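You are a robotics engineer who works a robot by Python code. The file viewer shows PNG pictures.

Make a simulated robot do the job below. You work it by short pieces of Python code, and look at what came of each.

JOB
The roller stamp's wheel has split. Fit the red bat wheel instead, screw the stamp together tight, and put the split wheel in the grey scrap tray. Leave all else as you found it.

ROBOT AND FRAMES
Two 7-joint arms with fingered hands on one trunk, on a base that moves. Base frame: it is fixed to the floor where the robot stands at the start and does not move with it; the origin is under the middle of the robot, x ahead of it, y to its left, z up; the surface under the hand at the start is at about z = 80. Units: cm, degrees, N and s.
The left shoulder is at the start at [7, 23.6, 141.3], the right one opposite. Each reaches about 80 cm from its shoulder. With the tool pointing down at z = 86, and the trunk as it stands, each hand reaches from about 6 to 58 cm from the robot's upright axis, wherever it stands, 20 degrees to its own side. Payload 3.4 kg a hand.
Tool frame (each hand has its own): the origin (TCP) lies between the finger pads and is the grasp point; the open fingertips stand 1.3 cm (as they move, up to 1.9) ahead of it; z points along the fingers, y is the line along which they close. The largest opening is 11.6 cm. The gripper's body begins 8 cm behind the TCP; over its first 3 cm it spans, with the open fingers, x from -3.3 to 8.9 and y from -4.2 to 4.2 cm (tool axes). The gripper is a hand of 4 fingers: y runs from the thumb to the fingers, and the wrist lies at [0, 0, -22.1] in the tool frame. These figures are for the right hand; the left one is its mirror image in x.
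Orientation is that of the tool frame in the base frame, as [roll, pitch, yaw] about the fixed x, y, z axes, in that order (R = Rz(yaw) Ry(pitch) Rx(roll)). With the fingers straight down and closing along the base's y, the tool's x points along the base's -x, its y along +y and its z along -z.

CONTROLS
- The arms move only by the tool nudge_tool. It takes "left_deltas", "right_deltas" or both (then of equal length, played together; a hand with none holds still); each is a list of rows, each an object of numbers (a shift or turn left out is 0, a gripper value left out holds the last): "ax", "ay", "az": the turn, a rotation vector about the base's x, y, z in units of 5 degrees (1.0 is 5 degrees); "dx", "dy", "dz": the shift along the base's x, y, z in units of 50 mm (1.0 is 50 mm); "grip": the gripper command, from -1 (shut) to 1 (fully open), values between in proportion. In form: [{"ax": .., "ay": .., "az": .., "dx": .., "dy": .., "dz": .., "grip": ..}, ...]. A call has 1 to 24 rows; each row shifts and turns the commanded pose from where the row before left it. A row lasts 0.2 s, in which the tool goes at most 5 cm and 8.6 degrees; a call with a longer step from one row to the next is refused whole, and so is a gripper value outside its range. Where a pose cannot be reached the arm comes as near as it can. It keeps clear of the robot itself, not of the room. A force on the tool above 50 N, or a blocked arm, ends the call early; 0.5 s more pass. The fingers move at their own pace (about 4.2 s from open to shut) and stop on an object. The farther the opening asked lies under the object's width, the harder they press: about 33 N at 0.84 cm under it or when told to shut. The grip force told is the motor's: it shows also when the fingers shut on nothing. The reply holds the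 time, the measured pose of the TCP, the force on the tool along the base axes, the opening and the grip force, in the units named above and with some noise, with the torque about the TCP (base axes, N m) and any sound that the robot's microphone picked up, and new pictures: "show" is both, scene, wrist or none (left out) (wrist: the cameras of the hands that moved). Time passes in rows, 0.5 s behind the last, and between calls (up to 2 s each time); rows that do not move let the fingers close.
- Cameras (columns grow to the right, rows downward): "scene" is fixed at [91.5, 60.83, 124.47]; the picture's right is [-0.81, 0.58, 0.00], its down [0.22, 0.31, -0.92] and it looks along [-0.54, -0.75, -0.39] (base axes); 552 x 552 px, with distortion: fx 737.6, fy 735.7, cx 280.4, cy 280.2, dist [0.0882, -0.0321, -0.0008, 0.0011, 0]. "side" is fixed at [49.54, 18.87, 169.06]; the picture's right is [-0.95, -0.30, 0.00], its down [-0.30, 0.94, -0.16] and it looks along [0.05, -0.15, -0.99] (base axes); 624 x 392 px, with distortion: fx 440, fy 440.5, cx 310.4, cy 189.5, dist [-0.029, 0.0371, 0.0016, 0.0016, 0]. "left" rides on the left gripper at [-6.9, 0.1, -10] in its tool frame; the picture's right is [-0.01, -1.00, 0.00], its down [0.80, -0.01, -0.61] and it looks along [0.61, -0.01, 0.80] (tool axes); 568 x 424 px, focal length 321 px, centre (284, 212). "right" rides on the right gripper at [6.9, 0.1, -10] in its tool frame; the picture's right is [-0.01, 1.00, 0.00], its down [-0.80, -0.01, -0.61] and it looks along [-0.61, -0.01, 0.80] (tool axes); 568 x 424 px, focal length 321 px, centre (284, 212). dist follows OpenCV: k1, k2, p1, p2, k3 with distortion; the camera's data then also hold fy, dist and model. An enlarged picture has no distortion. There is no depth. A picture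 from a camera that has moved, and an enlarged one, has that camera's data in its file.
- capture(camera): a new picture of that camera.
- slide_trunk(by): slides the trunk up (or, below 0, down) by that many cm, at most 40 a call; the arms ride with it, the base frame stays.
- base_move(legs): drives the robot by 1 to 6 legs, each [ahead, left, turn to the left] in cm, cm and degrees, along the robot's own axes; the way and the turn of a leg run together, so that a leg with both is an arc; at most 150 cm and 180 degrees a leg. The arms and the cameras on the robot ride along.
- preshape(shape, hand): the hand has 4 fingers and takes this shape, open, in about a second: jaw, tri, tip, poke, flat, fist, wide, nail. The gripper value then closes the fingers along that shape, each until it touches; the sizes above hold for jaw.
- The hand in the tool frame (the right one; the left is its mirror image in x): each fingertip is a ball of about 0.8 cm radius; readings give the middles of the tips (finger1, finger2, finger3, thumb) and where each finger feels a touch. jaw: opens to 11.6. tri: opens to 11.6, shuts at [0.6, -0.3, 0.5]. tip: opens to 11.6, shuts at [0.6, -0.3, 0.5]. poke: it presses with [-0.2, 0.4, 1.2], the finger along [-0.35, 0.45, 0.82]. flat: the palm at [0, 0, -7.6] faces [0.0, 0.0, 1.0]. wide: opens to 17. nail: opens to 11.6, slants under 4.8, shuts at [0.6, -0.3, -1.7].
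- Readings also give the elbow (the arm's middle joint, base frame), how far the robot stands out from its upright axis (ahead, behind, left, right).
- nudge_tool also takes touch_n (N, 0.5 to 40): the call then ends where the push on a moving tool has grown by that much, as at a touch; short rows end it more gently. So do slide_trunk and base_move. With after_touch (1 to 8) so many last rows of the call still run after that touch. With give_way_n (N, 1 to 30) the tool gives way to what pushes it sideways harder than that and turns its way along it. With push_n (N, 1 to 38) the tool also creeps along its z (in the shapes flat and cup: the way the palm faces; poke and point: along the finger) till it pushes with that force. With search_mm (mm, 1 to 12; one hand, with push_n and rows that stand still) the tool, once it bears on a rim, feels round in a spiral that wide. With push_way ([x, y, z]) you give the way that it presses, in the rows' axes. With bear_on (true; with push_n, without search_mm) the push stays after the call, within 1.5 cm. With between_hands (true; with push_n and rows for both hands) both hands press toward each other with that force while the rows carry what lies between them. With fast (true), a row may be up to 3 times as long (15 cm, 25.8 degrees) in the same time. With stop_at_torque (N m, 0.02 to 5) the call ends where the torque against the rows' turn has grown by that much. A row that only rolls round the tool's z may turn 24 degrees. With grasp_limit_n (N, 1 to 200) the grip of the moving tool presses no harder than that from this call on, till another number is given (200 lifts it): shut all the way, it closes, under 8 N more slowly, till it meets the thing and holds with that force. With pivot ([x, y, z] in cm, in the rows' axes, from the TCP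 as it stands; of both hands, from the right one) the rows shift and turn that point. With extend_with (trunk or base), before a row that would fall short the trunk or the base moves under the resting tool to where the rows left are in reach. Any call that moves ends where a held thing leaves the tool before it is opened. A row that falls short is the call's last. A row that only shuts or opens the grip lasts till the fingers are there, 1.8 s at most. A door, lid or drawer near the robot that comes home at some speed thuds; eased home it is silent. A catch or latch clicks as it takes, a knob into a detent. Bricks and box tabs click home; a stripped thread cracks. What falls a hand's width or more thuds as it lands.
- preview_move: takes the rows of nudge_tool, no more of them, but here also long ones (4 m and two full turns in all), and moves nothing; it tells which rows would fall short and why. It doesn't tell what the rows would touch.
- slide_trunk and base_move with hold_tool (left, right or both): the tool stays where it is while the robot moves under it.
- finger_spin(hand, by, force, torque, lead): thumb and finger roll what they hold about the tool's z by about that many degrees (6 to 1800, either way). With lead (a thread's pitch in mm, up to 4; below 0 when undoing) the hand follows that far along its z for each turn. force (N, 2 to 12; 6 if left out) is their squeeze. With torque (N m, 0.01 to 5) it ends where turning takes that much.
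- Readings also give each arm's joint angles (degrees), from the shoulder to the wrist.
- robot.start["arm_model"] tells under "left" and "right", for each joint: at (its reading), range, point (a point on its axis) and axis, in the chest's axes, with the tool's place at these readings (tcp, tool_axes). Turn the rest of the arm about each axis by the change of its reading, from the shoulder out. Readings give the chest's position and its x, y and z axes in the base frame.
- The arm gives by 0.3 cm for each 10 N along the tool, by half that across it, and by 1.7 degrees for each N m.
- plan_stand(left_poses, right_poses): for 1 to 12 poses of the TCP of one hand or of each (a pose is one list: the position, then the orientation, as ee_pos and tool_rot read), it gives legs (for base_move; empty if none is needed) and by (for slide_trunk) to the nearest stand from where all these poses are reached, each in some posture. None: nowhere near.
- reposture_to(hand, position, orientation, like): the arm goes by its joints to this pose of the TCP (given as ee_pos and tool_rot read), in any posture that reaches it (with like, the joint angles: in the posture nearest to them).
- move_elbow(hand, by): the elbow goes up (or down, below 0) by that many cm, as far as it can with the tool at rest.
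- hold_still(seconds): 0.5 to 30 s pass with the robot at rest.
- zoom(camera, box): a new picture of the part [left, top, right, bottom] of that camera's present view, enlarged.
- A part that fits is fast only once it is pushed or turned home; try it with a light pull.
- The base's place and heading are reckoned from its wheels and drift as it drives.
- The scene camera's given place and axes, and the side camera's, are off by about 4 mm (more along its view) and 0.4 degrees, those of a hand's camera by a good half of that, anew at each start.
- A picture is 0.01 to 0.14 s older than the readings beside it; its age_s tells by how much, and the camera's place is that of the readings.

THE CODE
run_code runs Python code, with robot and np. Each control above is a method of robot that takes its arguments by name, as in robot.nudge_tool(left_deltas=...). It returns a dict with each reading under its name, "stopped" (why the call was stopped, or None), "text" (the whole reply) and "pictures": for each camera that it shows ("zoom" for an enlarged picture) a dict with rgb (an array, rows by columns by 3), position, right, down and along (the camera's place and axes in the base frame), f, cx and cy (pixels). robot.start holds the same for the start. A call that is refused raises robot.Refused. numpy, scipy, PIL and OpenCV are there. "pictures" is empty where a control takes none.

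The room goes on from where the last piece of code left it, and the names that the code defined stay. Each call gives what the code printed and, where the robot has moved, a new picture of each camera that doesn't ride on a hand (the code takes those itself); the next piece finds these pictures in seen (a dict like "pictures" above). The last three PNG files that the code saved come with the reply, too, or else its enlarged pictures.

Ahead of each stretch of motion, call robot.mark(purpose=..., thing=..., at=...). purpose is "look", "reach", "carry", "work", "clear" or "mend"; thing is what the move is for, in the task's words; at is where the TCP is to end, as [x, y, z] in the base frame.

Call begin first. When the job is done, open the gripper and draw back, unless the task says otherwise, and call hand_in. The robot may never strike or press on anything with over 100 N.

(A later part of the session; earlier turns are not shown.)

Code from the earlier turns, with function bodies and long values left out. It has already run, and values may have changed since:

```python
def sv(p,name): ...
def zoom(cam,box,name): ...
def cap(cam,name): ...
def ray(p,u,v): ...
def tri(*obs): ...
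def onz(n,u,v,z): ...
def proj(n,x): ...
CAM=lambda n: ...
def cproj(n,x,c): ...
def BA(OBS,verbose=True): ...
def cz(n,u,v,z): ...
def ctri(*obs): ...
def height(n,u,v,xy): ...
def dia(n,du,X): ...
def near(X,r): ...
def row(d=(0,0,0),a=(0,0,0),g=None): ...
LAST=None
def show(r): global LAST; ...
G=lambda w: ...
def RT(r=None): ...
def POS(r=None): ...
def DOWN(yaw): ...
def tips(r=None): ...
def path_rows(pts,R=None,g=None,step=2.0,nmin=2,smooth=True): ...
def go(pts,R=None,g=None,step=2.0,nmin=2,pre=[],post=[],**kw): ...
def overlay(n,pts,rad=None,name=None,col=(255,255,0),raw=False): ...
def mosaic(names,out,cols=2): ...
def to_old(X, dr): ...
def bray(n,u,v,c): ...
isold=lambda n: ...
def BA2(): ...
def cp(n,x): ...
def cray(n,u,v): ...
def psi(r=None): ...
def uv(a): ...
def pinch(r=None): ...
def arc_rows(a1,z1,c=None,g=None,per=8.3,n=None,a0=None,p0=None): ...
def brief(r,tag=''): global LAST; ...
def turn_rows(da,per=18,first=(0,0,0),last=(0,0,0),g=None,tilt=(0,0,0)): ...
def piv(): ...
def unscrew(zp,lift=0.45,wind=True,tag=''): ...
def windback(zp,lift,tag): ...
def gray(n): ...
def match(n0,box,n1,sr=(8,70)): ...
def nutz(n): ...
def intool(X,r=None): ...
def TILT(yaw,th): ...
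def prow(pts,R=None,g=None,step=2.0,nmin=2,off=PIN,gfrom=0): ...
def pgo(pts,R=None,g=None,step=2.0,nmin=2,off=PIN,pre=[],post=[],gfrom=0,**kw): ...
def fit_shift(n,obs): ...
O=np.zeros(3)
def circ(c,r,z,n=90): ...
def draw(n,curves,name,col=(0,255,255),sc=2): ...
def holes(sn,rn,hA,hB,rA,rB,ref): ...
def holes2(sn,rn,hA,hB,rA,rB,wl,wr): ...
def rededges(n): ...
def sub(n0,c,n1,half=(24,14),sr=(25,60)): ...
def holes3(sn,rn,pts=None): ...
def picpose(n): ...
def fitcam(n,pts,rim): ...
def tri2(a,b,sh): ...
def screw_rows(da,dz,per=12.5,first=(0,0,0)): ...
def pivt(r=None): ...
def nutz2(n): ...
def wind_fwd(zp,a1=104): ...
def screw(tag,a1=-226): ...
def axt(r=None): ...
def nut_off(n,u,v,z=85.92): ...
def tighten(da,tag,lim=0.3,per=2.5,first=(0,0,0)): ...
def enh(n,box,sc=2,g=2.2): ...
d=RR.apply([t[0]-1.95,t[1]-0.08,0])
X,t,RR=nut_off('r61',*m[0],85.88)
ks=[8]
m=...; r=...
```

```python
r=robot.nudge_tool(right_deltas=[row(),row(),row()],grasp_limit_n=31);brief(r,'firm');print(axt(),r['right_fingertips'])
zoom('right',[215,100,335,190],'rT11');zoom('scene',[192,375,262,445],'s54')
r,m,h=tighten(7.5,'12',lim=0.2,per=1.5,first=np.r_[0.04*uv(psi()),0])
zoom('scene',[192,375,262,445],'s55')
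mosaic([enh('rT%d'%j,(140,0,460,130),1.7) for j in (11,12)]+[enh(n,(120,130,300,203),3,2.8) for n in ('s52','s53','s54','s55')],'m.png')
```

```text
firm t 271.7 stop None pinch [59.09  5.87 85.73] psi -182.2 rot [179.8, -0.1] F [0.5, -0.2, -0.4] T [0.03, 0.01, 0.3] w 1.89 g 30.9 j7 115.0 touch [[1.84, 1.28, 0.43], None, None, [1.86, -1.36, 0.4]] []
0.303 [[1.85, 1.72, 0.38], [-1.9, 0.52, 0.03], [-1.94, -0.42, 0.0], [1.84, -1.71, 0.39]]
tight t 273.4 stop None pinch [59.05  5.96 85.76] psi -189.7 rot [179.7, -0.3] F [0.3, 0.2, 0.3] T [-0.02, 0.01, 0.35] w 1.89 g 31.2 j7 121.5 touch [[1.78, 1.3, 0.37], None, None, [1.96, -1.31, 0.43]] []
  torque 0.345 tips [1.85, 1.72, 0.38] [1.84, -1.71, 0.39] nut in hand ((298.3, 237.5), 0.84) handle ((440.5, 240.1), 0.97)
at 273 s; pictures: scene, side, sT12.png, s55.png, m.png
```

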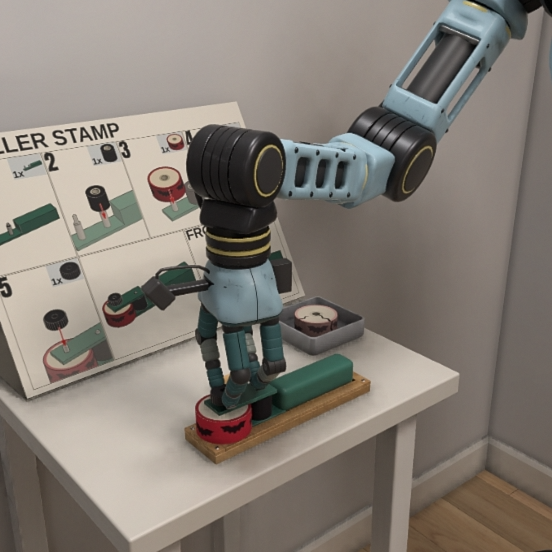

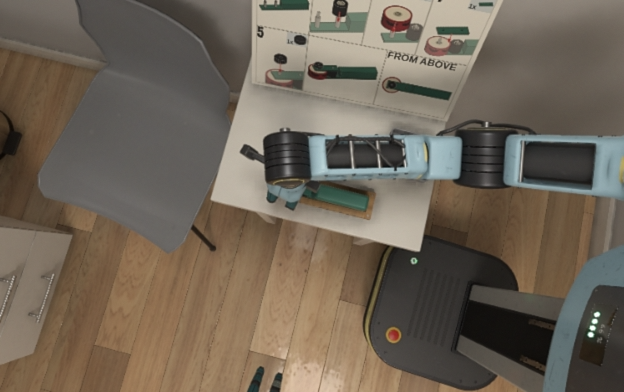

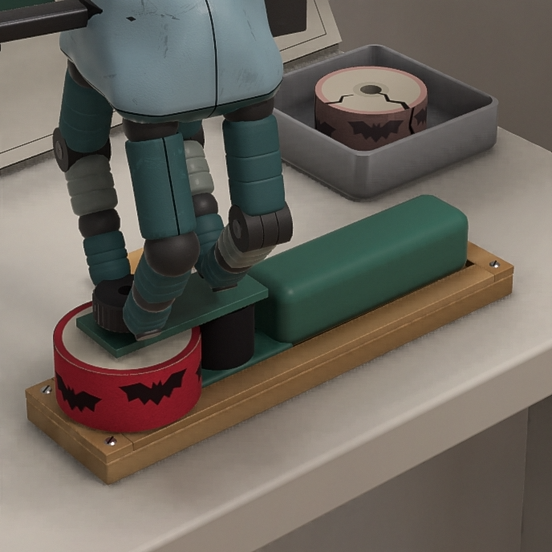

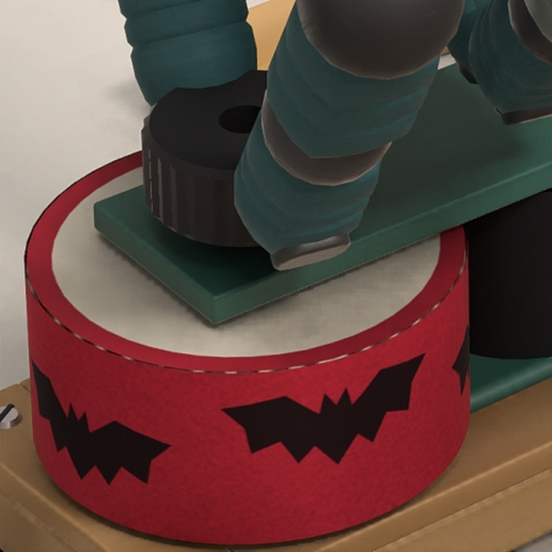

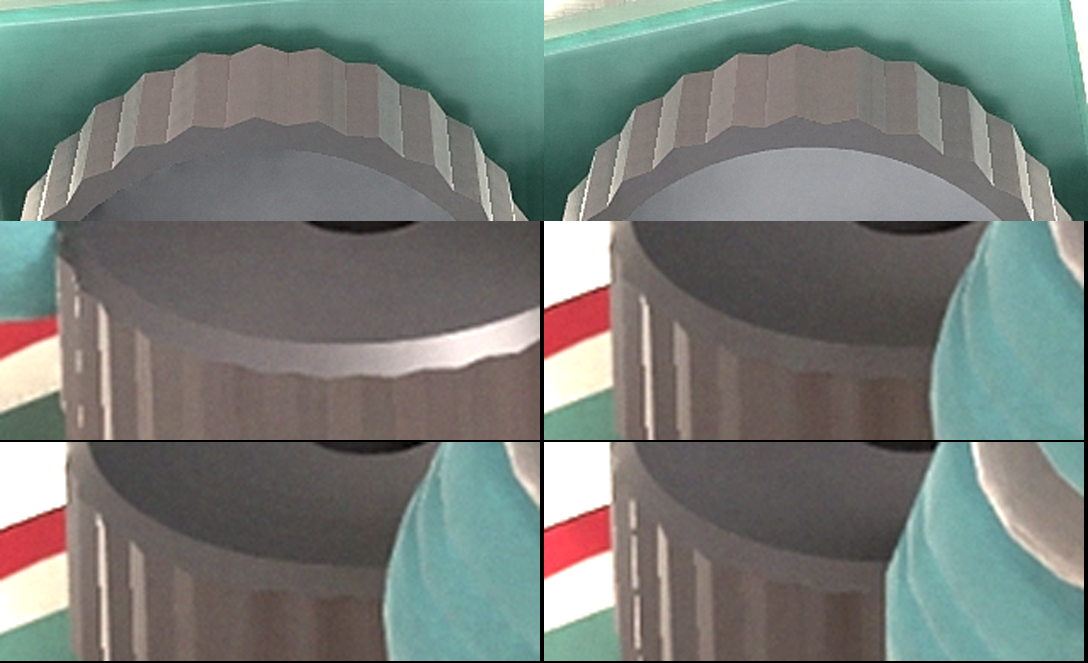

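```python
print([l for l in LAST['text'].split('\n') if not l.startswith(('left_','right','chest','trunk','robot','stands'))])
end=POS()+[-2,-3,9]
robot.mark(purpose='clear',thing='roller stamp',at=end.tolist())
r=robot.nudge_tool(right_deltas=[row(g=G(4.0))],grasp_limit_n=200 if False else 31);brief(r,'open')
p=POS()
r=pgo([p+[0,0,3.5],end],None,1.0,off=O,step=1.1,gfrom=2)
zoom('scene',[175,280,385,490],'s56');zoom('scene',[188,360,288,460],'s57');zoom('side',[255,100,445,240],'t11')
print('handle',match('b',(400,190,520,300),'s56',(15,30)),'tray',match('b',(240,130,500,205),'s56',(15,30)),'block',match('s1',(200,20,400,100),'s57',(15,15)),'nut',sub('s1',(195,166),'s57',(60,35),(15,15)),'pin',sub('s1',(387,150),'s57',(25,20),(15,15)))
```

```text
['time: 273.4']
open t 274.6 stop None pinch [59.03  5.97 85.81] psi -190.2 rot [179.7, -0.2] F [0.6, 0.1, 0.1] T [0.01, 0.0, 0.0] w 3.94 g 0.0 j7 122.0 touch None []
go t 277.4 stop None pinch [57.08  2.94 94.64] psi -190.1 rot [179.7, -0.4] F [0.1, 0.4, -0.2] T [-0.03, 0.0, 0.02] w 11.53 g 0.0 j7 132.3 touch None []
  tcp [55.21, 3.28, 95.08] joints [41.8, 19.3, -31.2, 89.2, 37.4, -115.4, 132.3] elbow [29.79, -10.09, 106.43]
handle (0, 0, 0.99) tray (-1, 2, 0.8) block (0, 0, 0.92) nut ((194.1, 165.0), 0.93) pin ((386.9, 149.7), 0.95)
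at 277 s; pictures: scene, side, s56.png, s57.png, t11.png
```

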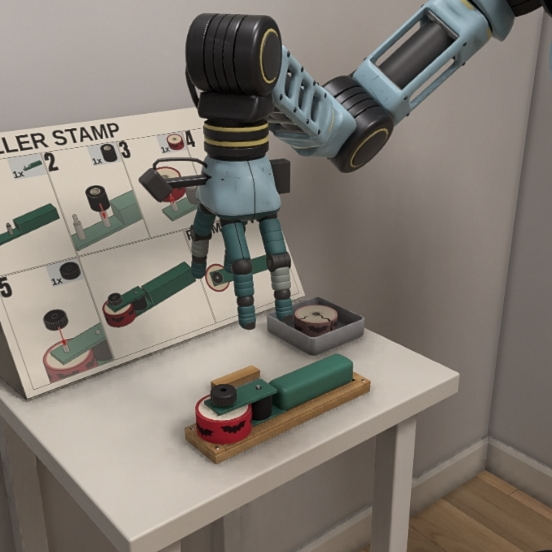

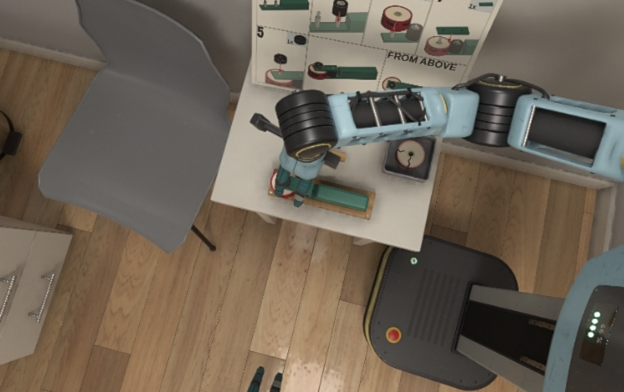

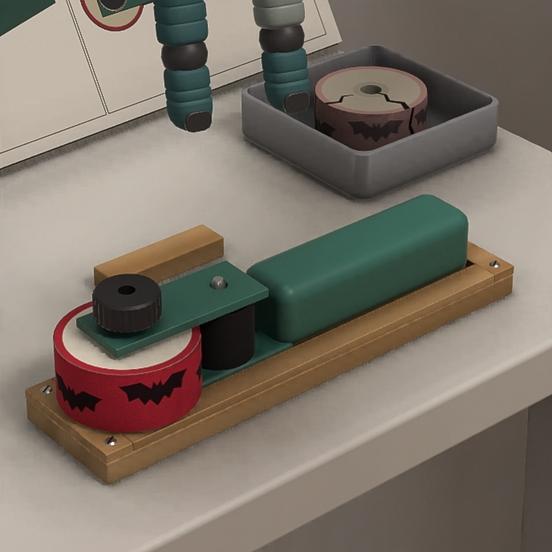

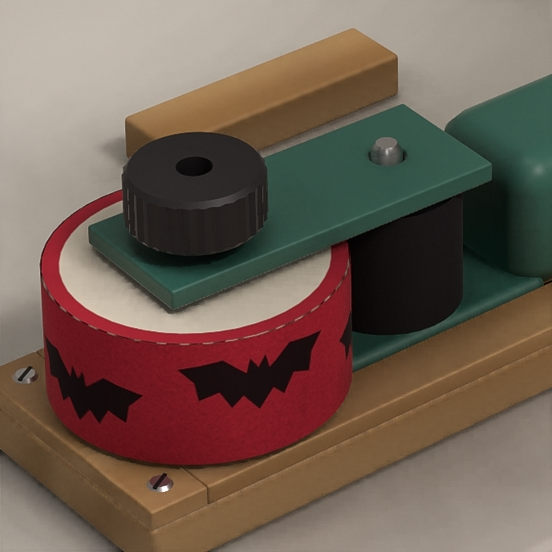

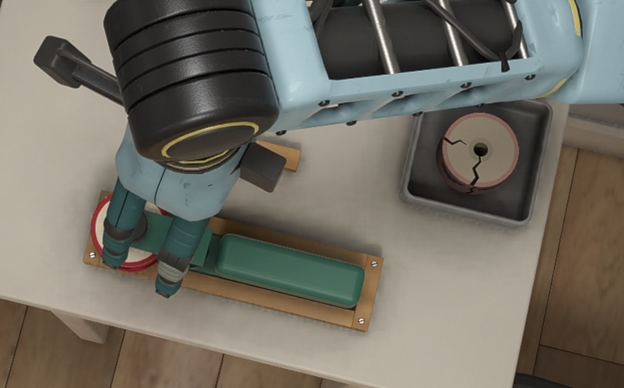

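Request:
hand_in()

```text
Handed in.
```

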